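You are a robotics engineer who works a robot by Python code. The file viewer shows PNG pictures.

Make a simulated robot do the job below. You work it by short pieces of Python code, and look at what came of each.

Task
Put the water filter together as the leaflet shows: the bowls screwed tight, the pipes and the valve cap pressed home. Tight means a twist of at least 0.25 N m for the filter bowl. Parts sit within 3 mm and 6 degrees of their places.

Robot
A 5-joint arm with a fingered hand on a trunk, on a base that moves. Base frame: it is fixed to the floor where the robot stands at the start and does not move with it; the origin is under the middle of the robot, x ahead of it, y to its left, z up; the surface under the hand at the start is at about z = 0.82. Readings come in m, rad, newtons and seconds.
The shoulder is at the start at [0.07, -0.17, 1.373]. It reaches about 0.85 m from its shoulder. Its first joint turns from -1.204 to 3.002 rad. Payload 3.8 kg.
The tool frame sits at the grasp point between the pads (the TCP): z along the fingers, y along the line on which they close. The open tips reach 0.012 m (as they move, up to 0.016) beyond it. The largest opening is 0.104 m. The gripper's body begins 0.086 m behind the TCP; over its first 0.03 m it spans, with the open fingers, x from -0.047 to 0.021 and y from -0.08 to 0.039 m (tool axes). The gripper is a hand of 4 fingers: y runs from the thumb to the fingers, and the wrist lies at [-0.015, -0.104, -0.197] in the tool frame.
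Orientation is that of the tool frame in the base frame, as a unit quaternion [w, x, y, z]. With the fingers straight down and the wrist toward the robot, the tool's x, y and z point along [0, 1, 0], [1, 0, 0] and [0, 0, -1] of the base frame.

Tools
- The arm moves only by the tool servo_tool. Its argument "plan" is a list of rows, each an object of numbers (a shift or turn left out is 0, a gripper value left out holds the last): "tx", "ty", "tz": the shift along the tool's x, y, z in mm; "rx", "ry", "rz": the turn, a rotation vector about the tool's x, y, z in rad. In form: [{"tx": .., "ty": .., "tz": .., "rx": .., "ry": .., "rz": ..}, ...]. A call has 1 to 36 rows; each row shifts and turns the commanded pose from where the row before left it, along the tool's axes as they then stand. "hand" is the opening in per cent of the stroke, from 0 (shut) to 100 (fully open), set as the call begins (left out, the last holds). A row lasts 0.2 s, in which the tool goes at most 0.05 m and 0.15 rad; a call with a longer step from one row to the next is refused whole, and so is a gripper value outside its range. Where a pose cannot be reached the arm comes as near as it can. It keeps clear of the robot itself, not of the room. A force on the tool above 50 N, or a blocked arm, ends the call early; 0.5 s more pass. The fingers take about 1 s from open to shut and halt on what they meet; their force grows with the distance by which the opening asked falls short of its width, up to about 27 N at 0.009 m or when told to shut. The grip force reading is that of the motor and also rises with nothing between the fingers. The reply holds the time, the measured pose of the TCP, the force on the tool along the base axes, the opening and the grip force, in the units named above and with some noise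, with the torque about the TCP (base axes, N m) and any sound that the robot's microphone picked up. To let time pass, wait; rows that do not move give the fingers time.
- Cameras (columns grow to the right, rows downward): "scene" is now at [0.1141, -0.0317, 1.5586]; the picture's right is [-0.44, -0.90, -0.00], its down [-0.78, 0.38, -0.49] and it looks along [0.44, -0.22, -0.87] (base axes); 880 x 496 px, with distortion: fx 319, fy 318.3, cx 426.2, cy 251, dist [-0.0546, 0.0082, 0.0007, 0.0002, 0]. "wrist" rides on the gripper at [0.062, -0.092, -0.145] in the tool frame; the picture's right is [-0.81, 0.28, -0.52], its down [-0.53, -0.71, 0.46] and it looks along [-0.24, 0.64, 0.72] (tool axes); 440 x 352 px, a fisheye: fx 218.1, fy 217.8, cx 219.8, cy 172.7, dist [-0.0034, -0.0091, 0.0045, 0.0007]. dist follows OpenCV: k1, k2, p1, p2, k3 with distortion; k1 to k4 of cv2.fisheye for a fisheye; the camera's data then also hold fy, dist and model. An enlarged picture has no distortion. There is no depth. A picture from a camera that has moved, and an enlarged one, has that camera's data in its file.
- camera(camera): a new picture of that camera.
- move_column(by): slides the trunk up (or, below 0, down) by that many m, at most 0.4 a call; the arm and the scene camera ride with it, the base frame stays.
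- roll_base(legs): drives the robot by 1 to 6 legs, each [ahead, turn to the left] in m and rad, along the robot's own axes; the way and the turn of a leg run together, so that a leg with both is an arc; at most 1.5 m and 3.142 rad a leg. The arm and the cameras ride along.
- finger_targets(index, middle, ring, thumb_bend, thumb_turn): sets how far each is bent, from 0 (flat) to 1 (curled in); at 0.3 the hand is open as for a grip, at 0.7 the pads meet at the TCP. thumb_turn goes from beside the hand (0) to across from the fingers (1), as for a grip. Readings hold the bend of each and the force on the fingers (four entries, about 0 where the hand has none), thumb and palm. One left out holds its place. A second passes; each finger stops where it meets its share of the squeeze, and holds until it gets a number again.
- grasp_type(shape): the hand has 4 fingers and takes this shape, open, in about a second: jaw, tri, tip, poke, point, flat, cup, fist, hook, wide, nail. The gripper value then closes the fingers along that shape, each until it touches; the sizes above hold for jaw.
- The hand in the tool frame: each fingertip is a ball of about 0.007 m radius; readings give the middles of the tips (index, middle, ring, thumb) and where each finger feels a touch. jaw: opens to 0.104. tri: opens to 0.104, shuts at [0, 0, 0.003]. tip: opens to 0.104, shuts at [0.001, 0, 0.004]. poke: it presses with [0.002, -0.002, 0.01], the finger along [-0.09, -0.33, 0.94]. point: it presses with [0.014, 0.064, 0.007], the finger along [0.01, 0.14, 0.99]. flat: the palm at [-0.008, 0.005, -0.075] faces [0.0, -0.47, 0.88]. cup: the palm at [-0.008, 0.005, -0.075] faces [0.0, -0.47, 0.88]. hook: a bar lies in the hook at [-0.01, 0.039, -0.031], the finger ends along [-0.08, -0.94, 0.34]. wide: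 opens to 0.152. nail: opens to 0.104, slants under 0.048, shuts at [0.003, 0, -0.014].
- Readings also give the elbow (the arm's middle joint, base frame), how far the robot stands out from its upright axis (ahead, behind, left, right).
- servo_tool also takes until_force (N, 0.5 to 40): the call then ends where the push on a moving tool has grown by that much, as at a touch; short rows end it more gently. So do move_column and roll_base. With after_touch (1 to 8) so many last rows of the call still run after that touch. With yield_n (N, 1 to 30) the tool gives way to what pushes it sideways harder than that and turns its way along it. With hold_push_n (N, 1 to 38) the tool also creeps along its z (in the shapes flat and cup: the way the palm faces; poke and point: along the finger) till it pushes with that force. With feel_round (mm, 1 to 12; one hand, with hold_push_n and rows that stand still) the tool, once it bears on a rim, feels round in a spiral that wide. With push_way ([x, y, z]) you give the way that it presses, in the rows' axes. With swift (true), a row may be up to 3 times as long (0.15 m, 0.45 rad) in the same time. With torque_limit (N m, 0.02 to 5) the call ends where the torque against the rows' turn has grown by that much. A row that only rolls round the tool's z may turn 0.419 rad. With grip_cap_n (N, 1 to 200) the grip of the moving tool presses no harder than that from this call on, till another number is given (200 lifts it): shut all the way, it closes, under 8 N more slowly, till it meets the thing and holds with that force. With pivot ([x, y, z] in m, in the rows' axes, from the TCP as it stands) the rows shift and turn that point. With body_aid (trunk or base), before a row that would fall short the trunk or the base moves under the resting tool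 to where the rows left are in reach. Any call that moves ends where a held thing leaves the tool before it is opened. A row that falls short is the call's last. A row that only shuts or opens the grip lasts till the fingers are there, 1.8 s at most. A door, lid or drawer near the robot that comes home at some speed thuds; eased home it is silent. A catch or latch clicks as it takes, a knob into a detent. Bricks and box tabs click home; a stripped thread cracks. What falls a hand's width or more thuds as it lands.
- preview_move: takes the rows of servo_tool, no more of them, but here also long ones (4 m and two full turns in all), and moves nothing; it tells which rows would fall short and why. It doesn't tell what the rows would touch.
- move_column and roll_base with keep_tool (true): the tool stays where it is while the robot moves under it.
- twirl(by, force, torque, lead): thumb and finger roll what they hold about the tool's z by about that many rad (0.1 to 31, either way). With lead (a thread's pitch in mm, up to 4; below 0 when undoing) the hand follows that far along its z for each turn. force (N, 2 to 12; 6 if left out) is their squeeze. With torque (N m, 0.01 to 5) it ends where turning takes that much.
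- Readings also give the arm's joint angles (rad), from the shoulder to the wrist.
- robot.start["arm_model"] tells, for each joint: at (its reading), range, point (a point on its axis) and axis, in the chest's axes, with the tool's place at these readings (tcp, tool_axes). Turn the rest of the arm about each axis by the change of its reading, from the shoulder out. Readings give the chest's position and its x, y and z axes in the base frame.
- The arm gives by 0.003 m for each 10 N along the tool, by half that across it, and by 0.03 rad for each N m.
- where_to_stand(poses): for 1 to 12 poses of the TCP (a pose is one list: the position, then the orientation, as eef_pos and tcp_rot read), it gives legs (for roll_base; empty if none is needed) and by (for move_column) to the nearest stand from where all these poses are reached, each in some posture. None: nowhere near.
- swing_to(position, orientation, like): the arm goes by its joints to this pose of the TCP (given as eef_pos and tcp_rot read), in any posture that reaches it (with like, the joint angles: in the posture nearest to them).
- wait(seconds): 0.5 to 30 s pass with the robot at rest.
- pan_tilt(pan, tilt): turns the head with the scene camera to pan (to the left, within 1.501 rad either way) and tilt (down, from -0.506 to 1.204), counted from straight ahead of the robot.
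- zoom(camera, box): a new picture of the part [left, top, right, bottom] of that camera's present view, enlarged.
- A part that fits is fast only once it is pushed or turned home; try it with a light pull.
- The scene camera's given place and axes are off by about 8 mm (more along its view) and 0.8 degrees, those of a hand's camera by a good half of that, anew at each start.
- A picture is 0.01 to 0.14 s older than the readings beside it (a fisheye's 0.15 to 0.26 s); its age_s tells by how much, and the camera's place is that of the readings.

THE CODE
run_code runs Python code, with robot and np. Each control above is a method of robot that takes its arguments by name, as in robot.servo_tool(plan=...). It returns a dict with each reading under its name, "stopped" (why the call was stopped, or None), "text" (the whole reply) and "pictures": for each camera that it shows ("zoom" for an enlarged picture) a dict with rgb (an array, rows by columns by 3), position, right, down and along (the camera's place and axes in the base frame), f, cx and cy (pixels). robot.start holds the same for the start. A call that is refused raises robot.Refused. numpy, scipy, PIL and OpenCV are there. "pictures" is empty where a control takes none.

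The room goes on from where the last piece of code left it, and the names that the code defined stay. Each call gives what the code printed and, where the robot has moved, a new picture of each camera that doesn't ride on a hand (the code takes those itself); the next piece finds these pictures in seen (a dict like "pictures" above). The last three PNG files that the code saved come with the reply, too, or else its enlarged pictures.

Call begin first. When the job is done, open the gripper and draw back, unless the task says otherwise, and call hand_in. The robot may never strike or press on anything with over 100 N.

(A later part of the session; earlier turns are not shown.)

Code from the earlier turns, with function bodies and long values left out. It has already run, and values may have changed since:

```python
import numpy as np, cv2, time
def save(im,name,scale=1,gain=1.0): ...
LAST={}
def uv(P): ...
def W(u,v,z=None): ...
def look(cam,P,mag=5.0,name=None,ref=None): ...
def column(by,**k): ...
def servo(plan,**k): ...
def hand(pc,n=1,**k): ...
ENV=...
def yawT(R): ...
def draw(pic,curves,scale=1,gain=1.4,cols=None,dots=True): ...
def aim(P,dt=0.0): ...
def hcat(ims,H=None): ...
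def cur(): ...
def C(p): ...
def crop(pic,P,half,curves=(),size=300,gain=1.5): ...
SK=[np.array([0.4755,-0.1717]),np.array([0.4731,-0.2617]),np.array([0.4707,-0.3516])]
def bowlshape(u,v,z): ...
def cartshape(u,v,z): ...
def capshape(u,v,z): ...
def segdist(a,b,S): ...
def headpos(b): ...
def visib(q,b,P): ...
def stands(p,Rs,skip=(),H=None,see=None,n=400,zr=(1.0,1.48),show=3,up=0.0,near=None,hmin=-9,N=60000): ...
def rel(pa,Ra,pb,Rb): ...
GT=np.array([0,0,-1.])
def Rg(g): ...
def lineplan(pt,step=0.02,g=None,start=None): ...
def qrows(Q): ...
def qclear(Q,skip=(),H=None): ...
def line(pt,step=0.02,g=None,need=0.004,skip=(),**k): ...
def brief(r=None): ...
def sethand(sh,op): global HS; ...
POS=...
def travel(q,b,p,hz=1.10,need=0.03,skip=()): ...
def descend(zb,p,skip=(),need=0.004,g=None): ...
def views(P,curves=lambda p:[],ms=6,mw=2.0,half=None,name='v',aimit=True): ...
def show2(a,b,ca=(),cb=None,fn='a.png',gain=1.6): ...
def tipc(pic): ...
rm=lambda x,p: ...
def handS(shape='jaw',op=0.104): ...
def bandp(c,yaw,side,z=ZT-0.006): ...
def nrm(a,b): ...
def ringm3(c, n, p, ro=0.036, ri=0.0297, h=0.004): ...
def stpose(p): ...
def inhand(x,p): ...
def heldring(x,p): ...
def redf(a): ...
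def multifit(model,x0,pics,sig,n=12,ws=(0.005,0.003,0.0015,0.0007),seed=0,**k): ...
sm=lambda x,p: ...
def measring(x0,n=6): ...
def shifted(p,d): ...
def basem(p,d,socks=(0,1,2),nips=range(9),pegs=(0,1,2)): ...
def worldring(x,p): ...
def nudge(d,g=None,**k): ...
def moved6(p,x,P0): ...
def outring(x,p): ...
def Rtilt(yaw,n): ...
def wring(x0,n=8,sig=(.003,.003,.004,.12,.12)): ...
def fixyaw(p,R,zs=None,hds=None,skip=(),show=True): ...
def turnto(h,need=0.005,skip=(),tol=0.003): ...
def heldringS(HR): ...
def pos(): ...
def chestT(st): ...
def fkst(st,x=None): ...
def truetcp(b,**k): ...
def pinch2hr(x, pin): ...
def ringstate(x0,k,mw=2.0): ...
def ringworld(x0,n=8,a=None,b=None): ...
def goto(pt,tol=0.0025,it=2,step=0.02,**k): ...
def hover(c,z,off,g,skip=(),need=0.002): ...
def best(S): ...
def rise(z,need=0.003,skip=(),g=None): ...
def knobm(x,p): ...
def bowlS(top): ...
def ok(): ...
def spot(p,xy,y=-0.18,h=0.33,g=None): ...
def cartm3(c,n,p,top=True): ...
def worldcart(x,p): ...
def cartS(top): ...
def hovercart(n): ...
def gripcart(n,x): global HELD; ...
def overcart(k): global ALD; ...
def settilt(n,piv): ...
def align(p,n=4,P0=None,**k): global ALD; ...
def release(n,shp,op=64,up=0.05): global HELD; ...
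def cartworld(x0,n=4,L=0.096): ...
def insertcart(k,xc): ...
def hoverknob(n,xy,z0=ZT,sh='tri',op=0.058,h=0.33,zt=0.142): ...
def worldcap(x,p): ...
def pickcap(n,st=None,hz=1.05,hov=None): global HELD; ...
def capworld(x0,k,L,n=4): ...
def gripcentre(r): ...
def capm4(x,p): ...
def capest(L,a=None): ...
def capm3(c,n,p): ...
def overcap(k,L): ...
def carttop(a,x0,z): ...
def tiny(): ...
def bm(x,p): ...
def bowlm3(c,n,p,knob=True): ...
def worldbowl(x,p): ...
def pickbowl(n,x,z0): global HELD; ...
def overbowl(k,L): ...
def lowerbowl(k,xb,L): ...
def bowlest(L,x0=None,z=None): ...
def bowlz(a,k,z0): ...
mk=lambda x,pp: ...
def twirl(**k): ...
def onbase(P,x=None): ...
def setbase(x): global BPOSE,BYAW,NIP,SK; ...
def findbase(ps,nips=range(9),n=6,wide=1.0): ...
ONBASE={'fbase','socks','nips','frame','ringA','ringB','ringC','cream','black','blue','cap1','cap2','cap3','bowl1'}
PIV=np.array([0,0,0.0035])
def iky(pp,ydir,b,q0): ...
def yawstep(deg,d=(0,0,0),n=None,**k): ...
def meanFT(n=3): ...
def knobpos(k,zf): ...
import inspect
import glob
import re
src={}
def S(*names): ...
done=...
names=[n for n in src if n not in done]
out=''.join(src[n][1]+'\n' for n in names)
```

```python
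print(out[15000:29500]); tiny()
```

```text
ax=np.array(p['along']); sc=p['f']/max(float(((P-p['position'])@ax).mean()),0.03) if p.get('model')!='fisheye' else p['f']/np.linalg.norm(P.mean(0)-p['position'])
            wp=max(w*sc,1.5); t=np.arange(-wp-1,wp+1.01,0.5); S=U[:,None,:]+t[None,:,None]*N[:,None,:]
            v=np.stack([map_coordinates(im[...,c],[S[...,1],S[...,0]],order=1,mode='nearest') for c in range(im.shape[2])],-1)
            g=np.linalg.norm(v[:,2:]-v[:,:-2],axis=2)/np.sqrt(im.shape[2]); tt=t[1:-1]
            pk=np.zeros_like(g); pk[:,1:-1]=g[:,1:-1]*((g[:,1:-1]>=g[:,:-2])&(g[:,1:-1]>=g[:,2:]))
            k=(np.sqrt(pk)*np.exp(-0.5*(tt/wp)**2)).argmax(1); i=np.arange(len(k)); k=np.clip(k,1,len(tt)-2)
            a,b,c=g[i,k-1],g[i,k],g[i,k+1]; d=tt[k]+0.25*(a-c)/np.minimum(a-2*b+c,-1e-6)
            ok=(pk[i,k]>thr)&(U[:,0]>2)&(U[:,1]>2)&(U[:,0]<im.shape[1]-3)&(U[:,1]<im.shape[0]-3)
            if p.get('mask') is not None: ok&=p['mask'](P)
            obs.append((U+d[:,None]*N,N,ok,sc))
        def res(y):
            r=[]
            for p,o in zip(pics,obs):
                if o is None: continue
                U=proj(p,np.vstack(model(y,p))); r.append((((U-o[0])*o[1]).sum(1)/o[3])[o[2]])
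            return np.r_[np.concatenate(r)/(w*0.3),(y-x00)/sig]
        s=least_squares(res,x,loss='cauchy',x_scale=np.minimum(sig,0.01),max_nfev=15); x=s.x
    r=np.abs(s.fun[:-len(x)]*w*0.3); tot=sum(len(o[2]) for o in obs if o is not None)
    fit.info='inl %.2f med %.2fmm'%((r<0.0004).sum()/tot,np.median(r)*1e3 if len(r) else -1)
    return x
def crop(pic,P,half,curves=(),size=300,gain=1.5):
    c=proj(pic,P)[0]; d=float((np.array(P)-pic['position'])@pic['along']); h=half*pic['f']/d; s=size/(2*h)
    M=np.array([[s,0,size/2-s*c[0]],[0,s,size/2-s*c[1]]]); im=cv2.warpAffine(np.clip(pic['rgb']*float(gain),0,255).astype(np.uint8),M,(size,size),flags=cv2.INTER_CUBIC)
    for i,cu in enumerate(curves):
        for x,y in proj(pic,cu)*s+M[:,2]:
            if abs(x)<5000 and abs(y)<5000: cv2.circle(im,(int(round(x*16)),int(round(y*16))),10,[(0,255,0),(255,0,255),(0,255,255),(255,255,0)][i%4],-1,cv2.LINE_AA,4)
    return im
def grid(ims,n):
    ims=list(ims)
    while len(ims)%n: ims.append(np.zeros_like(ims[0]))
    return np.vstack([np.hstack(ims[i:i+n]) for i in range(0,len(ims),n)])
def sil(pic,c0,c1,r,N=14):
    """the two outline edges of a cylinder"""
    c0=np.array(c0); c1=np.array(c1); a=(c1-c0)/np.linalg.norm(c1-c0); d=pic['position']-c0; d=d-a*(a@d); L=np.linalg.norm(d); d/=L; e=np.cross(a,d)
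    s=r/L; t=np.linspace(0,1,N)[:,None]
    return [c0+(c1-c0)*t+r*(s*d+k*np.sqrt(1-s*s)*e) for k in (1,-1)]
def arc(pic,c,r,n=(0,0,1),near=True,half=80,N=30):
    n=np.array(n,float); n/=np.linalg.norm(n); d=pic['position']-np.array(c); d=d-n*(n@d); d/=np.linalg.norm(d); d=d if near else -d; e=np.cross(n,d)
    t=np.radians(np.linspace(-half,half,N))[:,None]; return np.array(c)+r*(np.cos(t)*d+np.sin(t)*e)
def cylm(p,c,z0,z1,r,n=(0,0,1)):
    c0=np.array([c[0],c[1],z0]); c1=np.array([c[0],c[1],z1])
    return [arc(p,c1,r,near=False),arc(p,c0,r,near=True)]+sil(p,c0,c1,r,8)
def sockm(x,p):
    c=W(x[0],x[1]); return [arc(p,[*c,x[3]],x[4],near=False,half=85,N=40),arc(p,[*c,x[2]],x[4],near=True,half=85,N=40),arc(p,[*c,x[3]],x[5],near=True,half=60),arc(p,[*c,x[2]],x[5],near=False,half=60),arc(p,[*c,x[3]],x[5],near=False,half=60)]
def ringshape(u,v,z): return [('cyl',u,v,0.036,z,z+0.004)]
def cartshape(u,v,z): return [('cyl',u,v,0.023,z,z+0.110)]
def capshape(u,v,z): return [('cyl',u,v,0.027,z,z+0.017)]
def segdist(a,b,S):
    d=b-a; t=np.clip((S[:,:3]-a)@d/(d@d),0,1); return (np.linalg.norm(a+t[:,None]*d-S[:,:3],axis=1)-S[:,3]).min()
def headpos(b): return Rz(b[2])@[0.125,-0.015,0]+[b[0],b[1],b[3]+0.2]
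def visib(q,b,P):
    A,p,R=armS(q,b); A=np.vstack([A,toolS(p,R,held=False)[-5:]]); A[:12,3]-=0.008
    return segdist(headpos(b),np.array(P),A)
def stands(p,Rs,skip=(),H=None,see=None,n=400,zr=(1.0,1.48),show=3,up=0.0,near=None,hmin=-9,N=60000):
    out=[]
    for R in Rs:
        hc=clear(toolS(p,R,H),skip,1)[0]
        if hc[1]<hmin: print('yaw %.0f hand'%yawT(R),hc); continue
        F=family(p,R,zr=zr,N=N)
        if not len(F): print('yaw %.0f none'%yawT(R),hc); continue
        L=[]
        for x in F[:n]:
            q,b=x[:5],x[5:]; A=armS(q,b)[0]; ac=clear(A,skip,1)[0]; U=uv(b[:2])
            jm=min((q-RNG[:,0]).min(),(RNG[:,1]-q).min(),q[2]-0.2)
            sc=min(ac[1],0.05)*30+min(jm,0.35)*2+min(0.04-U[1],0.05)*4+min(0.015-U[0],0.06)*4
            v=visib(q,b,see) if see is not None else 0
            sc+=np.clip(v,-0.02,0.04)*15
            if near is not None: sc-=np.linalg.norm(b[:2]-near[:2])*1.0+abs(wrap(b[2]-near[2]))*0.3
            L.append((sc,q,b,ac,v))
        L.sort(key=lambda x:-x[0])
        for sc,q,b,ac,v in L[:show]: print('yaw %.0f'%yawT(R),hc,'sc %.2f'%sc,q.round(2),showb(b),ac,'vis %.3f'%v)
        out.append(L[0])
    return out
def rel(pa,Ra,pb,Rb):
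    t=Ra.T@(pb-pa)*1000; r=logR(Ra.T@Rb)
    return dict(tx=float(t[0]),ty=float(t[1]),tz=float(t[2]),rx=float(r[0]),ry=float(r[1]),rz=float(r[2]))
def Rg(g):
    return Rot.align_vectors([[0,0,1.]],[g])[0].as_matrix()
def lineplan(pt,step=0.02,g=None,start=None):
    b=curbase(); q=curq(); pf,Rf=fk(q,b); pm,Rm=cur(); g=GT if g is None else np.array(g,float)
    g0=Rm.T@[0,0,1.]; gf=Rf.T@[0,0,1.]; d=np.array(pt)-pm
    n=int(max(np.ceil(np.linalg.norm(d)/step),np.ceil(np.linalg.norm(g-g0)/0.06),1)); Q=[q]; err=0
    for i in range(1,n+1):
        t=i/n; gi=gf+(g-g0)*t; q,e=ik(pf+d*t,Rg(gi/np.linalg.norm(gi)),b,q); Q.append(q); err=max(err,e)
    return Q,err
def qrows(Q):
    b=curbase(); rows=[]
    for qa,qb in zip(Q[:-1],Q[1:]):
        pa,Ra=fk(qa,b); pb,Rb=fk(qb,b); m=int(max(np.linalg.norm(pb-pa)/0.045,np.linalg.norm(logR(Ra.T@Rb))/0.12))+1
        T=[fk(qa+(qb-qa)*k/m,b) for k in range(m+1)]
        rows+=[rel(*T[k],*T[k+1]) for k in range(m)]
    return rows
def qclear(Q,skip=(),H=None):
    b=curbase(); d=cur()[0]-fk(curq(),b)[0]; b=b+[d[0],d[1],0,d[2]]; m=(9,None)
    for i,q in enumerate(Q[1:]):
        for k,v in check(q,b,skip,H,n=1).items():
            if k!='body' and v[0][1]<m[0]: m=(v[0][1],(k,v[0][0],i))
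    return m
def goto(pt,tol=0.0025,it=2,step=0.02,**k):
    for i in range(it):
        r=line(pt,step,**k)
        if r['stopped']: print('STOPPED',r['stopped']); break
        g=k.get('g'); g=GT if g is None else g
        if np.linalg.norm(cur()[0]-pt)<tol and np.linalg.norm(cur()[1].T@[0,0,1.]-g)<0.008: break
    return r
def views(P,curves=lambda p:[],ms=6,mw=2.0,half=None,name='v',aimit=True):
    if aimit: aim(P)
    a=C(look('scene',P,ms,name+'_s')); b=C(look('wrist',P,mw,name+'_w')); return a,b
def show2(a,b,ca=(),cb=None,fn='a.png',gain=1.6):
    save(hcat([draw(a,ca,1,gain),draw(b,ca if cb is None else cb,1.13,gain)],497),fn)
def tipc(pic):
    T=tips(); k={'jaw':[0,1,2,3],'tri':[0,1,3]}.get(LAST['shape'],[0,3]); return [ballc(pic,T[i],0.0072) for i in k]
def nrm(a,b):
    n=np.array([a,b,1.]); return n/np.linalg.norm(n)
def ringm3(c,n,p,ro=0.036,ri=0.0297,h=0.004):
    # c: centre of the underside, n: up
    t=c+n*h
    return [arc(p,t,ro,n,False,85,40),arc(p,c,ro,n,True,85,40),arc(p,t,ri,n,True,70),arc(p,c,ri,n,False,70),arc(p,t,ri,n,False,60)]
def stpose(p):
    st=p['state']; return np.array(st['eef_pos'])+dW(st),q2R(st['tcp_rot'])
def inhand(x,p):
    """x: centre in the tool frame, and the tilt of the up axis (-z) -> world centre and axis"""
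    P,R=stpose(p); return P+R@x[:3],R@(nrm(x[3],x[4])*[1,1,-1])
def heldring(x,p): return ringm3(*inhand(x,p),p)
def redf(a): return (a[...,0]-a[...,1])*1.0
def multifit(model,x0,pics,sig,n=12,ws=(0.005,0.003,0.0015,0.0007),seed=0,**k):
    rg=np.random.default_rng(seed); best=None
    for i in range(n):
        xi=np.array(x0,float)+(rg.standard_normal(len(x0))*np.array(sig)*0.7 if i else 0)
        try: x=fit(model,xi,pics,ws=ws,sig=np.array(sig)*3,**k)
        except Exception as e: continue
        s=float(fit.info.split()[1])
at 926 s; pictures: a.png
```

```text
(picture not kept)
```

```python
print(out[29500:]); 
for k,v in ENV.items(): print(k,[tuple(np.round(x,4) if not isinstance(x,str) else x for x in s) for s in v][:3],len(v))
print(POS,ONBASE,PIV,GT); tiny()
```

```text
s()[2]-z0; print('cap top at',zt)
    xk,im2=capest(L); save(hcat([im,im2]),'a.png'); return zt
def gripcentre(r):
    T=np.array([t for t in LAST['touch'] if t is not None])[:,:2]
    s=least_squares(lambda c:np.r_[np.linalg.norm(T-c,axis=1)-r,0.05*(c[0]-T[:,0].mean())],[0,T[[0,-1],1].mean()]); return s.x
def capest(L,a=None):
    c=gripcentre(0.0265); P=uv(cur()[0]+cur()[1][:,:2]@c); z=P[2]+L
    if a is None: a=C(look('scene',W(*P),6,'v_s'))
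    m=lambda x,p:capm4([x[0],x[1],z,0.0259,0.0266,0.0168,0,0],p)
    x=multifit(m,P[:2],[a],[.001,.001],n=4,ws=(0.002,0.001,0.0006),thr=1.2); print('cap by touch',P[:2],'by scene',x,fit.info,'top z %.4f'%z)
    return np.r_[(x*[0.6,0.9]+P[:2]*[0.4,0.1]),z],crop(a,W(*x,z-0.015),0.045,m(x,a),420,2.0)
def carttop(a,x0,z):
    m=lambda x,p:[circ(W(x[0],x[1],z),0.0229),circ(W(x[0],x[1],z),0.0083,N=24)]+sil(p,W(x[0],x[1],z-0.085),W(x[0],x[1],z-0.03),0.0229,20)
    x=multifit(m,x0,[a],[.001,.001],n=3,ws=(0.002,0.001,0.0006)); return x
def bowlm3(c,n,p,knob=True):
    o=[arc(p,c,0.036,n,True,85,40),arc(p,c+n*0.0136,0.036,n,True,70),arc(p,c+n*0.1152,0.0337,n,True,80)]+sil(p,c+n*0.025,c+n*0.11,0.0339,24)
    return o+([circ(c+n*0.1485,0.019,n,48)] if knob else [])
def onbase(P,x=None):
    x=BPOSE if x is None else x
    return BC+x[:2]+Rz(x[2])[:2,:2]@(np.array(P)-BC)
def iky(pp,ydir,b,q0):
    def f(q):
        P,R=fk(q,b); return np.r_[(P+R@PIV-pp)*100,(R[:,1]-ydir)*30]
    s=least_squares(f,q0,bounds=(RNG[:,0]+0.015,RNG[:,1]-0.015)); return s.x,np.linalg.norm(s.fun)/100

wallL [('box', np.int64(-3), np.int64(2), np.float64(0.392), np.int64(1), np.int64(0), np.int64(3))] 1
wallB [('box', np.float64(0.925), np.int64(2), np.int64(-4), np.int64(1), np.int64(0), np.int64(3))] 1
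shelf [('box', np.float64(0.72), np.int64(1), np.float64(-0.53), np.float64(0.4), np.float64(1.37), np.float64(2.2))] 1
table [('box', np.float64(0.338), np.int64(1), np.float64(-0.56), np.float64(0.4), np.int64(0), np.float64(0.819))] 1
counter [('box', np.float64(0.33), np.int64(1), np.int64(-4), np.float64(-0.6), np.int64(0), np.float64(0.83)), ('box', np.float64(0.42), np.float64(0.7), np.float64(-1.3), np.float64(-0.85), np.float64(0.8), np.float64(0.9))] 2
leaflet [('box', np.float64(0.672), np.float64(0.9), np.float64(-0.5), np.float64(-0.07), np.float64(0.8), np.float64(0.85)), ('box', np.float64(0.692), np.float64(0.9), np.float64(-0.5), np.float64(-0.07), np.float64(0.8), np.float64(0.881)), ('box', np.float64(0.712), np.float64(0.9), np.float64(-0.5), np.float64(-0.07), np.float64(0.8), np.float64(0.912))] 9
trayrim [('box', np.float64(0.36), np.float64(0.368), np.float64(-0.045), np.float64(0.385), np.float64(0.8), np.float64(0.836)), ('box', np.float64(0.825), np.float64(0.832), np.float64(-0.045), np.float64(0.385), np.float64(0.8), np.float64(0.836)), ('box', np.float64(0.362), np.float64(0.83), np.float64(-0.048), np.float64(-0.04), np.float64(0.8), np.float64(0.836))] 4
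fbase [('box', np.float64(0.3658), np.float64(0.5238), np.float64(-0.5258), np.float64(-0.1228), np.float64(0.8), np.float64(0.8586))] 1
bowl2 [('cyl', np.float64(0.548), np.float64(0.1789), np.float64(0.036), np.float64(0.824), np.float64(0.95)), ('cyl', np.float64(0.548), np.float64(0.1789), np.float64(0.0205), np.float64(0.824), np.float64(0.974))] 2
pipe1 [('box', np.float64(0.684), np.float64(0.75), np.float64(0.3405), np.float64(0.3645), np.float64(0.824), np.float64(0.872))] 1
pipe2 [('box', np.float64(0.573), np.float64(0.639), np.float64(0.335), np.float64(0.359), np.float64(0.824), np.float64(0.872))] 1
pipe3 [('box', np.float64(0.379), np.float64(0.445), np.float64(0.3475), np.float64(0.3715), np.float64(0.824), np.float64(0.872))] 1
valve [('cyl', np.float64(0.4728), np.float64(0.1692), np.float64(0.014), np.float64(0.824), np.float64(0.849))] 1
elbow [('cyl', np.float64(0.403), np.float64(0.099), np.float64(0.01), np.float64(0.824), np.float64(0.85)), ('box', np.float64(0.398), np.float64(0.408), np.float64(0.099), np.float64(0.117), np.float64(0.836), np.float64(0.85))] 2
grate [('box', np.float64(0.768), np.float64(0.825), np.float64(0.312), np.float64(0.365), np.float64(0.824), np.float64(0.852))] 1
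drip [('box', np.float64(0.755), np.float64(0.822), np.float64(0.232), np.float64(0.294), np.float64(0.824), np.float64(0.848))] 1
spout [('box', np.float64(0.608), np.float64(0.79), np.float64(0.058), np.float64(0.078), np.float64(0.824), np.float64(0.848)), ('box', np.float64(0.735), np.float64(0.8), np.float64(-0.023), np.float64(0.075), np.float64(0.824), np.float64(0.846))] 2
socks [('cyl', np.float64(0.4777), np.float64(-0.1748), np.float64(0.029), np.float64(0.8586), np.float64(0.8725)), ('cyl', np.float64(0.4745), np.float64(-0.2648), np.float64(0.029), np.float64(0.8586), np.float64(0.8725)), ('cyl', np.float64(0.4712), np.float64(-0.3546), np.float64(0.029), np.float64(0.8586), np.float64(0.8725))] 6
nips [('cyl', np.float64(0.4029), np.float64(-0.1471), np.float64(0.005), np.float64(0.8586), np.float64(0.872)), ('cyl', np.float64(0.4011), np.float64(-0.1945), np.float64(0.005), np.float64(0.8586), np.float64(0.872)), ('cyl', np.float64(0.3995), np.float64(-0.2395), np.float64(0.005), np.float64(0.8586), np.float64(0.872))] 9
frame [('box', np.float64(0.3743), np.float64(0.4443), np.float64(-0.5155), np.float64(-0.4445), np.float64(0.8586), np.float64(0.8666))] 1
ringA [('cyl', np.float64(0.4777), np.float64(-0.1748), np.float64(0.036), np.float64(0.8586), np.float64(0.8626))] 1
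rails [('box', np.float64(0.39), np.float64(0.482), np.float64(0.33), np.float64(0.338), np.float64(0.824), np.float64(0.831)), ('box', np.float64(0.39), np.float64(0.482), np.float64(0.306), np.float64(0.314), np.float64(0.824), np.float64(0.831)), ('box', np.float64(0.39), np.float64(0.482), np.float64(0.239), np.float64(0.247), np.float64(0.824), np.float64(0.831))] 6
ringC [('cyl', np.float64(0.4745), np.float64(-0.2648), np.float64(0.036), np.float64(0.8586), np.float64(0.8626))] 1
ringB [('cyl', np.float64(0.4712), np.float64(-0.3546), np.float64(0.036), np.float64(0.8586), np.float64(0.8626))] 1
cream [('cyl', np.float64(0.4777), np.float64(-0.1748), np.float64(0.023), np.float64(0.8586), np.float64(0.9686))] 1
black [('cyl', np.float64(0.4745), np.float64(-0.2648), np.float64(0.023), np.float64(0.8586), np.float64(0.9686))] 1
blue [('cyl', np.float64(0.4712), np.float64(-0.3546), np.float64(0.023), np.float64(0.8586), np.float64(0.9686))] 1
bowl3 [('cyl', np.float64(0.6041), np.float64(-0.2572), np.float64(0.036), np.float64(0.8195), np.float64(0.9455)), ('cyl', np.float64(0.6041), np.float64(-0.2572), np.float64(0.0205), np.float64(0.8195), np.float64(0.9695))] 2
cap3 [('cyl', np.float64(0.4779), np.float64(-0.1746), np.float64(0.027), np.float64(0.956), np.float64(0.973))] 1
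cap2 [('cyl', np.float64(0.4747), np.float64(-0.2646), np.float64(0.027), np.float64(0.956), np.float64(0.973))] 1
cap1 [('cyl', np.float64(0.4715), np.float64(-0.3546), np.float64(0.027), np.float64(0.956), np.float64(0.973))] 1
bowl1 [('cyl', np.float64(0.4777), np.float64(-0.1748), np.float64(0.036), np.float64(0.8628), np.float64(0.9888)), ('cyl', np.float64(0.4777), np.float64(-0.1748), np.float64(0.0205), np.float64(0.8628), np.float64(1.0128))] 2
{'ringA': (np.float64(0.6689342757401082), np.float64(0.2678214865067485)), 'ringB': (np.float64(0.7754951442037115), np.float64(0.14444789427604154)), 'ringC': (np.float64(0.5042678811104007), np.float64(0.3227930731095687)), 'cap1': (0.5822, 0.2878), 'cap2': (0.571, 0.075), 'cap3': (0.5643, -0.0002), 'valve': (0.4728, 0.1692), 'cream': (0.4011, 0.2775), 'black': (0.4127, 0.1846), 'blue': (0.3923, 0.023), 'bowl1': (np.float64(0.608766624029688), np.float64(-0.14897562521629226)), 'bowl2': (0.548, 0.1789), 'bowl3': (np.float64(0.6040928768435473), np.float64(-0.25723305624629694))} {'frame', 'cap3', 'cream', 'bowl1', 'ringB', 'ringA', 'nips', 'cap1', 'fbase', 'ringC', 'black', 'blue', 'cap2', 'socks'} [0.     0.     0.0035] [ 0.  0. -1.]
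at 926 s; pictures: a.png
```

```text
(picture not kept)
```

```python
hand(50,5); brief(); column(0.05); brief()
aim(W(0.43,-0.33,0.87))
a=C(look('scene',W(0.42,-0.33,0.87),3.5,'v_s'))
x,m=findbase([a],nips=[0,4,5,6,7,8])
save(draw(a,m(x,a),1,1.5),'a.png')
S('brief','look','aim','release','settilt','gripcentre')
```

```text
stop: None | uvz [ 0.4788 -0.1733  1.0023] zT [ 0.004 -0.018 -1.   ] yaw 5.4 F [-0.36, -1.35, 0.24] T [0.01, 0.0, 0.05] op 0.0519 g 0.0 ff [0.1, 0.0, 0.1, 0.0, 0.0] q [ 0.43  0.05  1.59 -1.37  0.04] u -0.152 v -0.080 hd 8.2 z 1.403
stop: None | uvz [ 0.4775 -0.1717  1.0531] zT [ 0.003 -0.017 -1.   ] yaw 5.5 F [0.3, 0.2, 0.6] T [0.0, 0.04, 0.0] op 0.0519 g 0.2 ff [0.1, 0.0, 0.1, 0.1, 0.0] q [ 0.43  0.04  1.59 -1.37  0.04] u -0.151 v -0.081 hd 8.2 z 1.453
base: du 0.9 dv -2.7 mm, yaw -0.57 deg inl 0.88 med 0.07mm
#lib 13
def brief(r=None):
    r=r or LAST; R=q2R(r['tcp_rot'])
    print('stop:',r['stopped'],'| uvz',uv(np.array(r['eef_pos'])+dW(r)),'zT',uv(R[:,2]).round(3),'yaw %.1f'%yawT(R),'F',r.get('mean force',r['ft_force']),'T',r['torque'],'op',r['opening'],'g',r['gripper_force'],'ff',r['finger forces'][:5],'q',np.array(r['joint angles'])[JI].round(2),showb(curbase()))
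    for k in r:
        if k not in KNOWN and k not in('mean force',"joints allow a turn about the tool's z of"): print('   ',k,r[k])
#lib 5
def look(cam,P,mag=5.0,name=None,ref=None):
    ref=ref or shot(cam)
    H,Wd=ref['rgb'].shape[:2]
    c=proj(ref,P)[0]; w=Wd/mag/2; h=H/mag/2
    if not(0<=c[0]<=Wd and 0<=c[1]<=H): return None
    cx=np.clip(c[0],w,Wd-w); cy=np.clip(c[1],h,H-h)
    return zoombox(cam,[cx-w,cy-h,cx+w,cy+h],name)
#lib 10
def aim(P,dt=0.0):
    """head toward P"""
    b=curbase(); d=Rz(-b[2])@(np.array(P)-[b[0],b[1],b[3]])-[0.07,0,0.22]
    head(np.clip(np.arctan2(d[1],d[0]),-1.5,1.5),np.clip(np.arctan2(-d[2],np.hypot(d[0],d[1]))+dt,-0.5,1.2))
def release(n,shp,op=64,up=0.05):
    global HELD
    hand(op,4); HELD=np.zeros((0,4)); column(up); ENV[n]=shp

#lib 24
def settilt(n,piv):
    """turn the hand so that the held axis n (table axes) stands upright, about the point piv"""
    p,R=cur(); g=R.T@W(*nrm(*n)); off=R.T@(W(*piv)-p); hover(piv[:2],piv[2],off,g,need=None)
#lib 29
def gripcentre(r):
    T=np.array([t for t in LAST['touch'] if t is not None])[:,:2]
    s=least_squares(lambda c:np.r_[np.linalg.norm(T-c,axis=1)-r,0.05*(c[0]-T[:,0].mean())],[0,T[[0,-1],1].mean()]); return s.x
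at 931 s; pictures: scene, a.png
```

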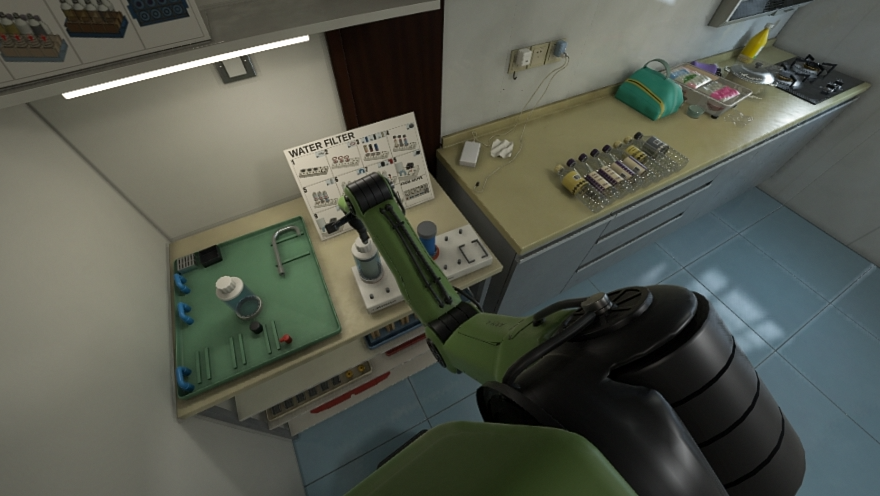

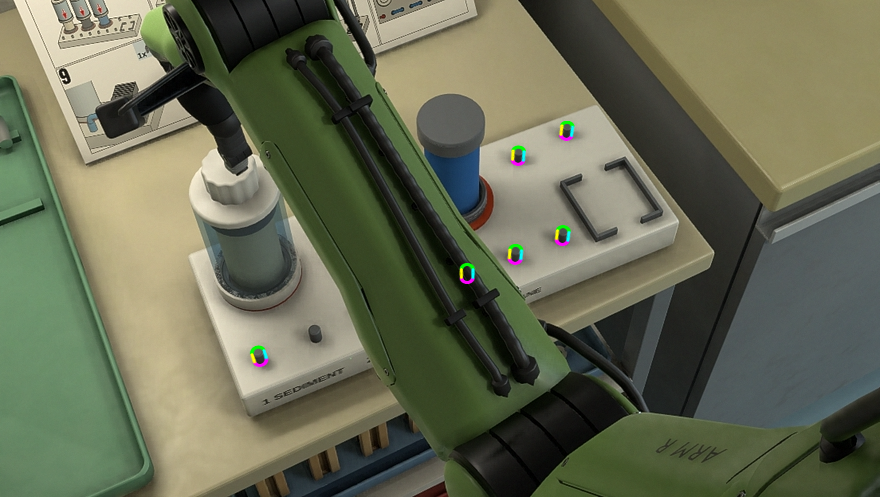

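```python
setbase(x)
rise(1.10)
XY=(-0.11,-0.08)
x,im=hoverknob('bowl3',XY,z0=0.8195,op=0.052)
save(im,'a.png')
```

```text
{'hand': [('cap2', 0.0531), ('black', 0.0579), ('bowl1', 0.0705)], 'arm': [('bowl1', 0.0908), ('cap2', 0.1032)], 'body': [('table', 0.148)]}
stop: None | uvz [ 0.6041 -0.2577  0.991 ] zT [ 0.004  0.002 -1.   ] yaw -4.4 F [-0.6, -0.5, -0.3] T [0.04, 0.01, -0.01] op 0.0513 g 0.1 ff [0.0, 0.0, 0.0, 0.1, 0.0] q [ 0.8   0.05  1.16 -1.3   0.06] u -0.110 v -0.074 hd 0.2 z 1.327
knob [-1.0462  1.8872] inl 0.38 med 0.35mm
at 944 s; pictures: scene, a.png
```

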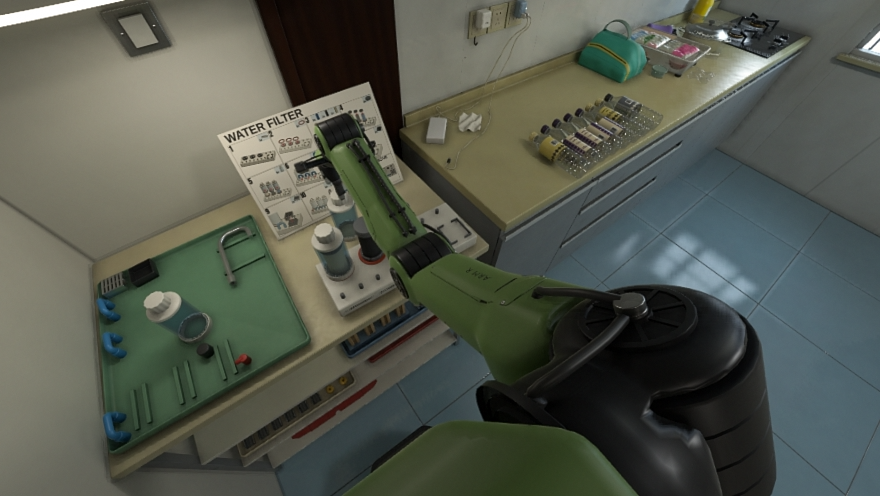

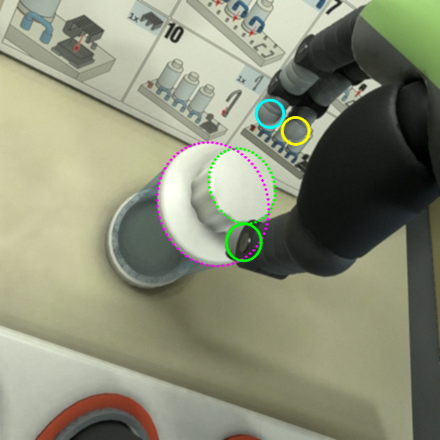

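```python
x=x-[0,0.0012]
L=pickbowl('bowl3',x,0.8195); print(L); brief()
XY=(-0.15,-0.08)
xb,im=overbowl(1,L); print((xb[:2]-SK[1])*1000, xb); save(im,'a.png')
```

```text
stop: None | uvz [ 0.6021 -0.2558  0.961 ] zT [-0.008 -0.001 -1.   ] yaw -3.8 F [0.22, -0.09, 0.13] T [-0.03, 0.0, 0.02] op 0.0314 g 15.8 ff [7.9, 6.8, 0.1, 0.1, 14.6] q [ 0.78  0.04  1.09 -1.23  0.05] u -0.110 v -0.074 hd 0.2 z 1.327
    touch [[0.0069, 0.0191, 0.0041], [-0.0078, 0.0175, 0.0038], None, [-0.0003, -0.0188, 0.0029]]
0.14150003999999994
stop: None | uvz [ 0.6028 -0.2564  1.1514] zT [ 0.003 -0.003 -1.   ] yaw -4.1 F [0.7, -0.4, -1.4] T [0.02, 0.03, -0.01] op 0.0308 g 15.9 ff [7.7, 7.8, 0.0, 0.0, 14.8] q [ 0.81  0.05  1.19 -1.35  0.05] u -0.108 v -0.074 hd 0.2 z 1.471
    touch [[0.0066, 0.0186, 0.0035], [-0.0067, 0.0186, 0.0036], None, [0.0, -0.0198, 0.0031]]
stop: None | uvz [ 0.4745 -0.2636  1.1233] zT [ 0.  0. -1.] yaw -6.0 F [-0.8, -0.1, -1.9] T [0.02, -0.02, -0.04] op 0.0299 g 16.3 ff [7.4, 8.4, 0.0, 0.1, 15.5] q [ 0.62  0.06  1.67 -1.65  0.08] u -0.151 v -0.074 hd -0.5 z 1.416
    touch [[0.0075, 0.0181, 0.0041], [-0.0065, 0.0183, 0.0044], None, [-0.0002, -0.02, 0.0036]]
knob by touch [ 0.4746 -0.2634] z 0.9818 | scene [ 0.4765 -0.2637 -0.011  -0.006 ] inl 0.92 med 0.07mm
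[1.9153 1.0696] [ 0.4765 -0.2637  0.9818 -0.011  -0.006 ]
at 958 s; pictures: scene, a.png
```

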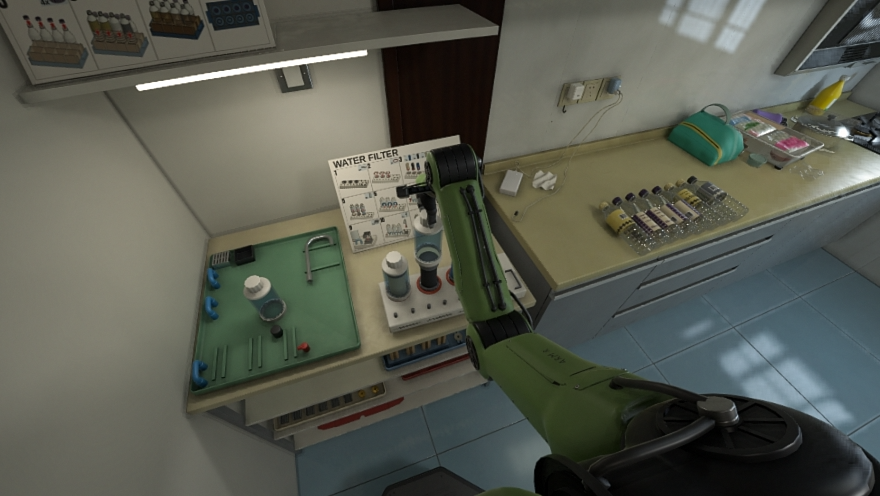

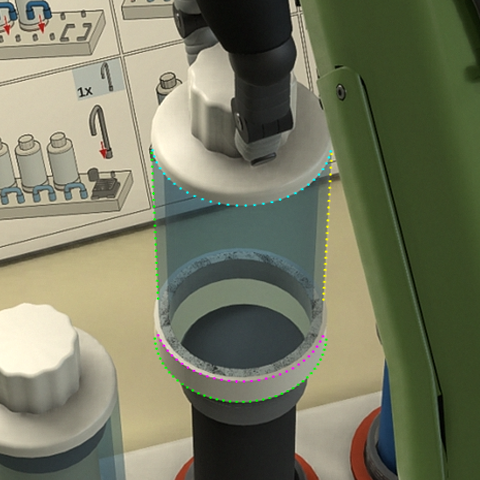

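```python
xb,im=lowerbowl(1,xb,L); print(xb); save(im,'a.png')
```

```text
knob by touch [ 0.4771 -0.2619] z 0.9810 | scene [ 0.4768 -0.2634  0.0003  0.0019] inl 0.91 med 0.10mm
knob by touch [ 0.475  -0.2652] z 0.9807 | scene [ 0.475  -0.2645  0.0009 -0.0017] inl 0.92 med 0.07mm
stop: None | uvz [ 0.4751 -0.2633  1.0222] zT [-0.014 -0.007 -1.   ] yaw -5.4 F [0.3, 0.8, -1.5] T [-0.01, -0.01, -0.04] op 0.0299 g 16.0 ff [7.4, 8.3, 0.0, 0.0, 15.3] q [ 0.63  0.06  1.66 -1.66  0.06] u -0.149 v -0.072 hd -0.5 z 1.314
    touch [[0.0068, 0.0174, 0.0043], [-0.0069, 0.0186, 0.004], None, [0.0009, -0.02, 0.0027]]
knob by touch [ 0.475  -0.2641] z 0.8807 | scene [ 0.4735 -0.2645 -0.0005 -0.001 ] inl 0.95 med 0.11mm
off [-1.1266  0.2853]
[ 0.4735 -0.2645  0.8807 -0.0005 -0.001 ]
at 967 s; pictures: scene, a.png
```

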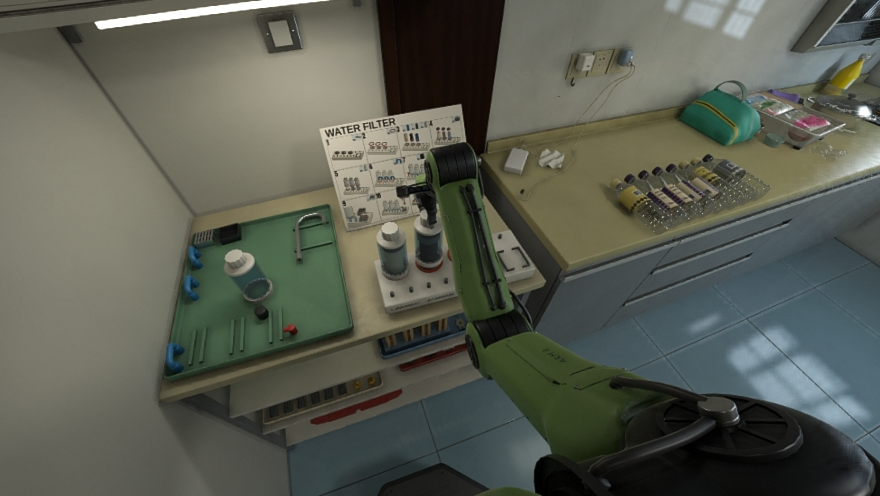

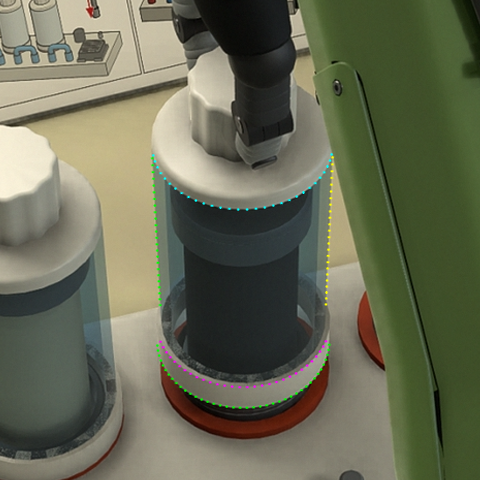

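```python
column(-0.02,until_force=3); brief(); print(meanFT(1)); print('foot',pos()[2]-L)
xb,im=bowlest(L,z=0.8703); print((xb[:2]-SK[1])*1000); save(im,'a.png')
```

```text
stop: the force on the tool changed by as much as was asked; the commanded pose is now the measured one | uvz [ 0.4737 -0.2635  1.0137] zT [-0.014 -0.007 -1.   ] yaw -5.4 F [1.4, 0.6, -1.9] T [-0.01, -0.03, -0.04] op 0.0296 g 16.4 ff [7.8, 7.9, 0.0, 0.1, 15.3] q [ 0.63  0.06  1.66 -1.66  0.06] u -0.150 v -0.073 hd -0.5 z 1.302
    touch [[0.0072, 0.0179, 0.0039], [-0.0072, 0.0185, 0.0035], None, [-0.0003, -0.0199, 0.0027]]
(array([-0.75,  1.04, -1.54]), array([-0.02,  0.02, -0.01]))
foot 0.8721001299999998
knob by touch [ 0.4739 -0.2634] z 0.8703 | scene [ 0.4741 -0.2647  0.0011 -0.0006] inl 0.93 med 0.06mm
[-0.5131  0.0339]
at 969 s; pictures: scene, a.png
```

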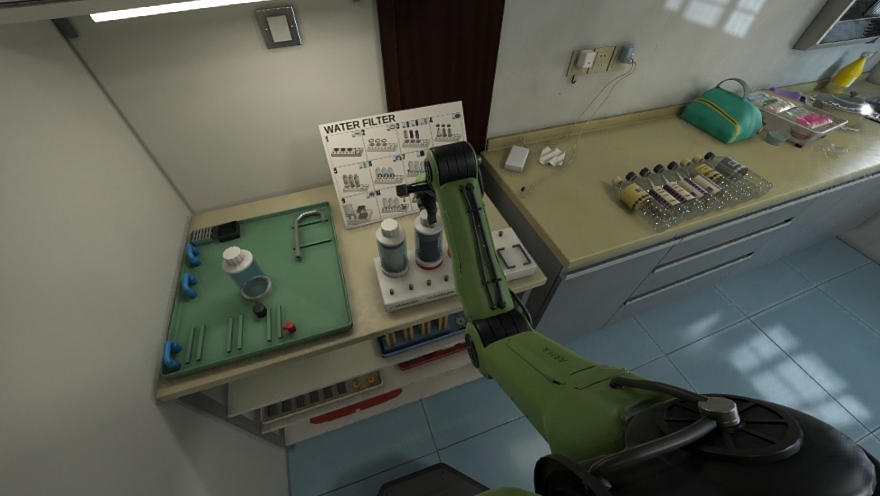

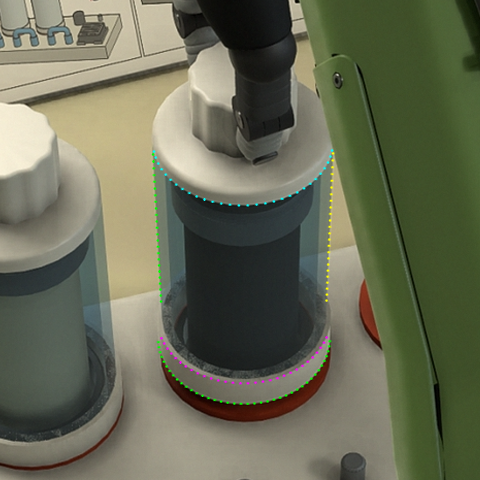

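```python
nudge([0,0,-0.001]); print(meanFT(1))
hand(52,4); HELD=np.zeros((0,4)); column(0.05)
ENV['bowl3']=bowlshape(*SK[1],0.8703); ONBASE.add('bowl3')
sethand('tip',0.048)
a=C(look('scene',W(*SK[1],0.93),6,'v_s'))
xz=bowlz(a,1,0.87); xk=knobpos(1,xz[0]); brief()
save(crop(a,W(*SK[1],0.93),0.095,worldbowl([*SK[1],*xz],a),480,1.5),'a.png')
```

```text
(array([0.06, 0.64, 1.52]), array([-0.01,  0.01, -0.03]))
bowl foot z, tilt [0.8699 0.001  0.0004] inl 0.83 med 0.11mm
knob [-0.933   0.8936] inl 0.67 med 0.17mm
stop: None | uvz [ 0.4736 -0.2642  1.0605] zT [-0.014 -0.007 -1.   ] yaw -5.4 F [-0.01, 0.14, -0.05] T [-0.01, -0.03, 0.0] op 0.0472 g 0.0 ff [0.0, 0.1, 0.0, 0.1, 0.0] q [ 0.62  0.06  1.66 -1.65  0.06] u -0.152 v -0.073 hd -0.5 z 1.355
at 975 s; pictures: scene, a.png
```

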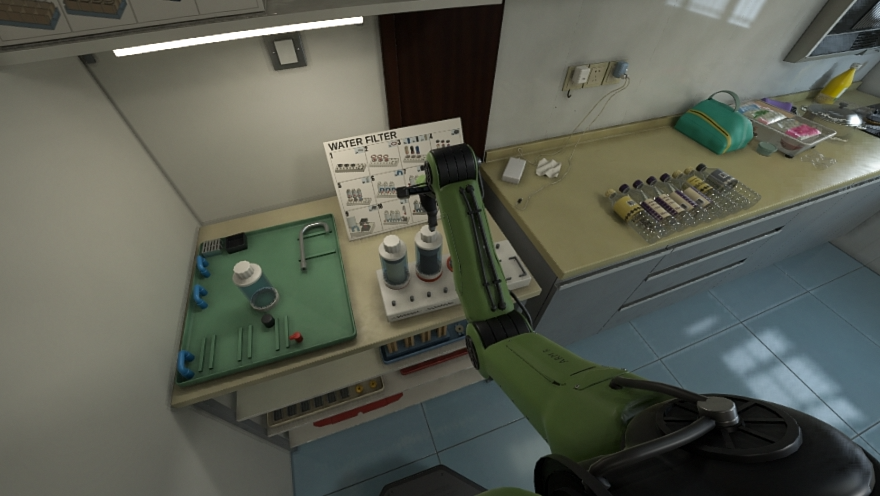

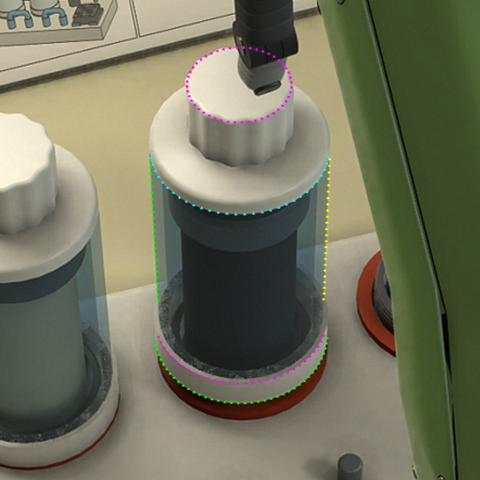

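```python
def toknob(k,zf,off=(-0.0005,0.0004)):
    goto(W(*(SK[k]+off),zf+0.175),tol=0.0012,need=None)
    nudge([*(SK[k]+off-pos()[:2])*0.5,zf+0.1425-pos()[2]]); brief()
toknob(1,0.870)
r=twirl(by=8,force=8,torque=0.12,lead=3)
a=C(look('scene',W(*SK[1],0.93),6,'v_s')); xz=bowlz(a,1,0.867)
save(crop(a,W(*SK[1],0.93),0.095,worldbowl([*SK[1],*xz],a),480,1.5),'a.png')
```

```text
stop: None | uvz [ 0.4752 -0.2632  1.0126] zT [-0.002  0.001 -1.   ] yaw -5.6 F [0.5, -0.2, -0.4] T [-0.02, 0.01, -0.03] op 0.0472 g 0.1 ff [0.0, 0.1, 0.1, 0.0, 0.0] q [ 0.54  0.05  1.61 -1.51  0.08] u -0.152 v -0.073 hd -0.5 z 1.355
['mean force: [0.32, 0.07, 0.01]', 'fingers rolled: 7.994', 'strokes: 14']
stop: None | uvz [ 0.4754 -0.2636  1.0076] zT [-0.002  0.001 -1.   ] yaw -5.6 F [0.32, 0.07, 0.01] T [0.02, 0.0, -0.01] op 0.0395 g 0.0 ff [0.0, 0.0, 0.1, 0.1, 0.0] q [ 0.54  0.05  1.6  -1.5   0.08] u -0.152 v -0.073 hd -0.4 z 1.355
    fingers rolled 7.994
    strokes 14
bowl foot z, tilt [ 0.8656 -0.0001 -0.0012] inl 0.79 med 0.10mm
at 1007 s; pictures: scene, a.png
```

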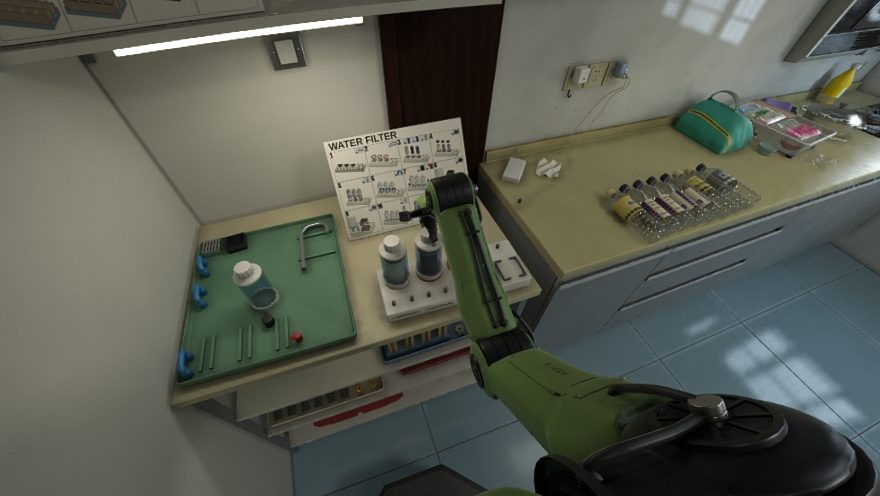

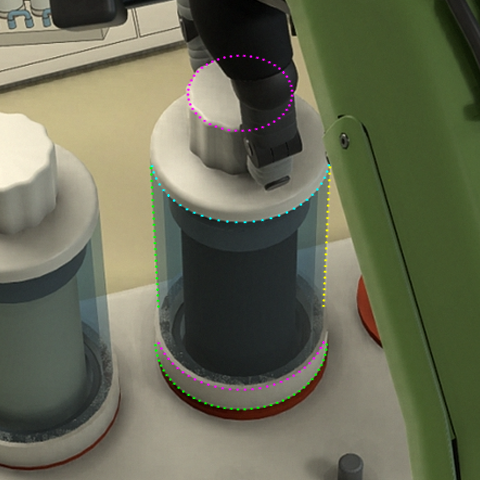

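```python
r=twirl(by=8,force=8,torque=0.10,lead=3)
a=C(look('scene',W(*SK[1],0.93),6,'v_s')); xz=bowlz(a,1,0.863)
a2=C(look('scene',W(0.42,-0.33,0.87),3.5,'v_s2')); x,m=findbase([a2],nips=[0,1,2,3,7,8])
save(hcat([crop(a,W(*SK[1],0.93),0.095,worldbowl([*SK[1],*xz],a),480,1.5),draw(a2,m(x,a2),1,1.5)],480),'a.png')
```

```text
['mean force: [-1.83, 0.17, 0.01]', 'fingers rolled: 5.812', 'strokes: 9']
stop: the twist at the wrist rose to the torque asked for | uvz [ 0.4746 -0.2643  1.0065] zT [-0.002  0.001 -1.   ] yaw -5.6 F [-1.83, 0.17, 0.01] T [0.0, -0.04, -0.01] op 0.0435 g 0.0 ff [0.0, 0.0, 0.1, 0.0, 0.0] q [ 0.54  0.05  1.6  -1.49  0.08] u -0.152 v -0.073 hd -0.5 z 1.355
    fingers rolled 5.812
    strokes 9
bowl foot z, tilt [ 0.8625 -0.0003 -0.0009] inl 0.81 med 0.09mm
base: du 0.8 dv -2.7 mm, yaw -0.56 deg inl 0.90 med 0.07mm
at 1028 s; pictures: scene, a.png
```

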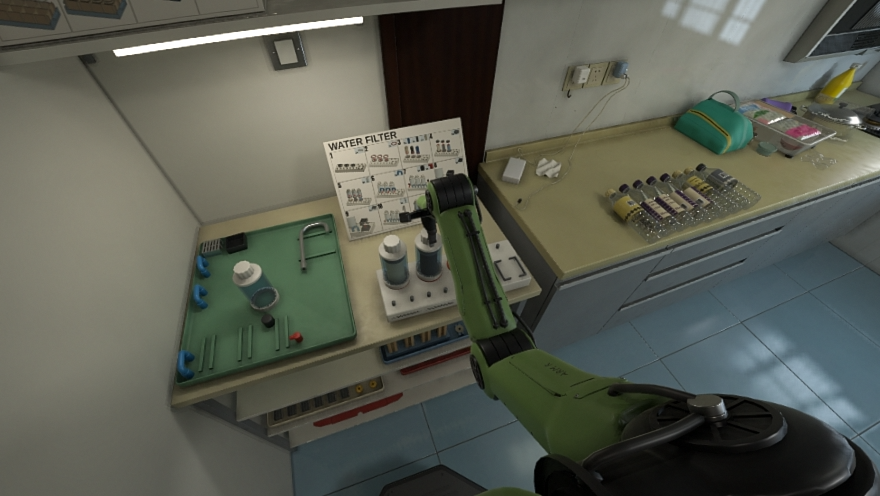

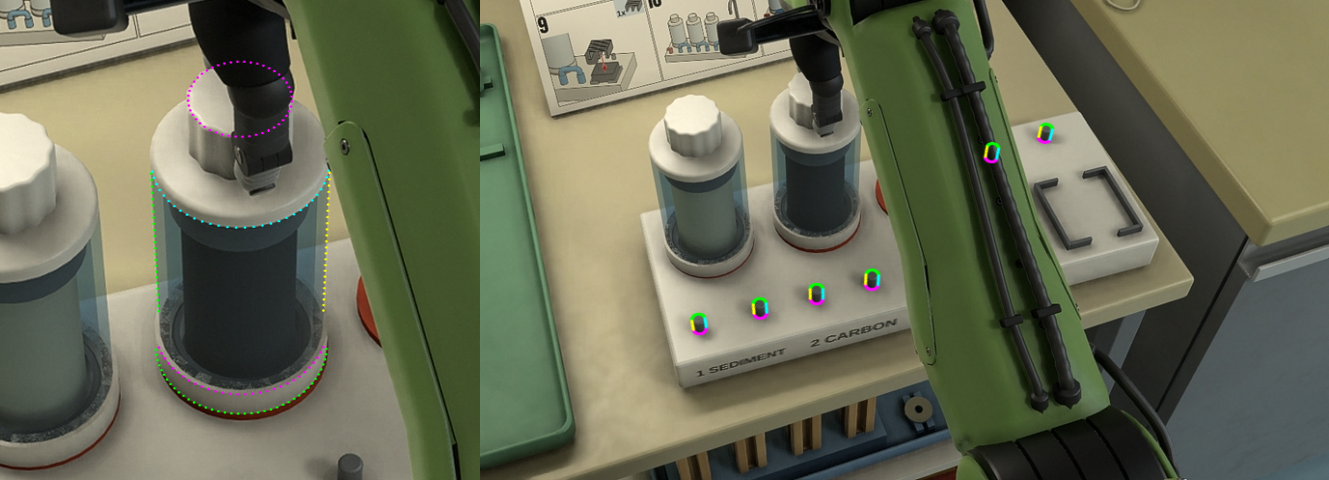

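```python
def regrip(k,zf=0.8627,back=14,off=(-0.0005,0.0004)):
    hand(50,4); nudge([0,0,0.004]); yawstep(back); servo([{}]*2)
    ps=[]
    P,R=cur(); pp=uv(P+R@PIV); d=np.r_[SK[k]+off,zf+0.138]-pp
    yawstep(0,W(*d),n=2); servo([{}]*2); brief()
    F0,T0=meanFT(2)
    servo([{}]*7,hand=0,grip_cap_n=24); brief(); print(meanFT(2),'zero',F0,T0)
regrip(1)
```

```text
stop: None | uvz [ 0.4748 -0.2628  1.0044] zT [ 0.022 -0.161 -0.987] yaw 8.3 F [-0.16, 0.13, 0.19] T [-0.02, 0.02, 0.0] op 0.0504 g 0.1 ff [0.0, 0.0, 0.0, 0.0, 0.0] q [ 0.53  0.04  1.6  -1.47 -0.22] u -0.152 v -0.073 hd -0.5 z 1.355
stop: None | uvz [ 0.475  -0.2657  1.0034] zT [ 0.02  -0.16  -0.987] yaw 8.1 F [0.52, -0.35, 0.0] T [-0.05, -0.01, -0.08] op 0.0314 g 24.2 ff [23.5, 0.0, 0.1, 0.0, 22.2] q [ 0.53  0.04  1.6  -1.47 -0.22] u -0.152 v -0.073 hd -0.5 z 1.355
    touch [[0.0019, 0.0181, 0.0042], None, None, [0.0, -0.0211, 0.003]]
(array([ 0.985, -1.36 ,  0.59 ]), array([ 0.025, -0.02 , -0.09 ])) zero [-0.045 -0.345 -0.18 ] [0.005 0.01  0.025]
at 1038 s; pictures: scene
```

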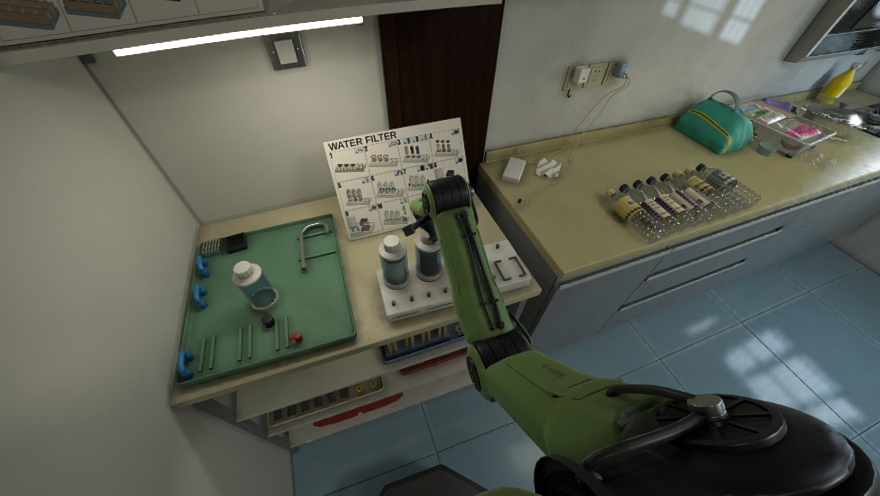

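```python
def tighten(nmax=8,goal=0.35,step=-2.5):
    for i in range(nmax):
        yawstep(step,until_force=8); st=LAST['stopped']; snd=LAST.get('sound')
        F,T=meanFT(2); print(i,'yaw %.1f'%yawT(cur()[1]),'F',F,'T',T,'op',LAST['opening'],st,snd,[l for l in LAST['text'].split('\n') if 'sound' in l or 'heard' in l])
        if T[2]>=goal or st or np.hypot(*F[:2])>6: break
    brief()
tighten(); tiny()
```

```text
0 yaw 5.9 F [ 1.365 -3.41   1.07 ] T [-0.005 -0.035 -0.01 ] op 0.0313 None None []
1 yaw 3.7 F [ 0.685 -3.415  0.95 ] T [-0.035 -0.02   0.135] op 0.0311 None None []
2 yaw 1.4 F [ 0.905 -4.315  0.19 ] T [-0.05  -0.035  0.3  ] op 0.0291 None None []
3 yaw -1.2 F [ 1.24 -5.36 -0.05] T [-0.055 -0.08   0.27 ] op 0.0292 None None []
4 yaw -3.7 F [-1.52  -6.375  1.51 ] T [-0.05 -0.03  0.44] op 0.0288 None None []
stop: None | uvz [ 0.4742 -0.2626  1.0041] zT [ 0.    -0.018 -1.   ] yaw -3.7 F [-1.56, -6.48, 1.57] T [-0.04, -0.02, 0.42] op 0.0288 g 23.6 ff [23.0, 0.0, 0.0, 0.0, 23.1] q [ 0.53  0.05  1.6  -1.48  0.04] u -0.151 v -0.075 hd -0.5 z 1.356
    touch [[0.0005, 0.0178, 0.004], None, None, [-0.0006, -0.0211, 0.0029]]
at 1048 s; pictures: scene, a.png
```

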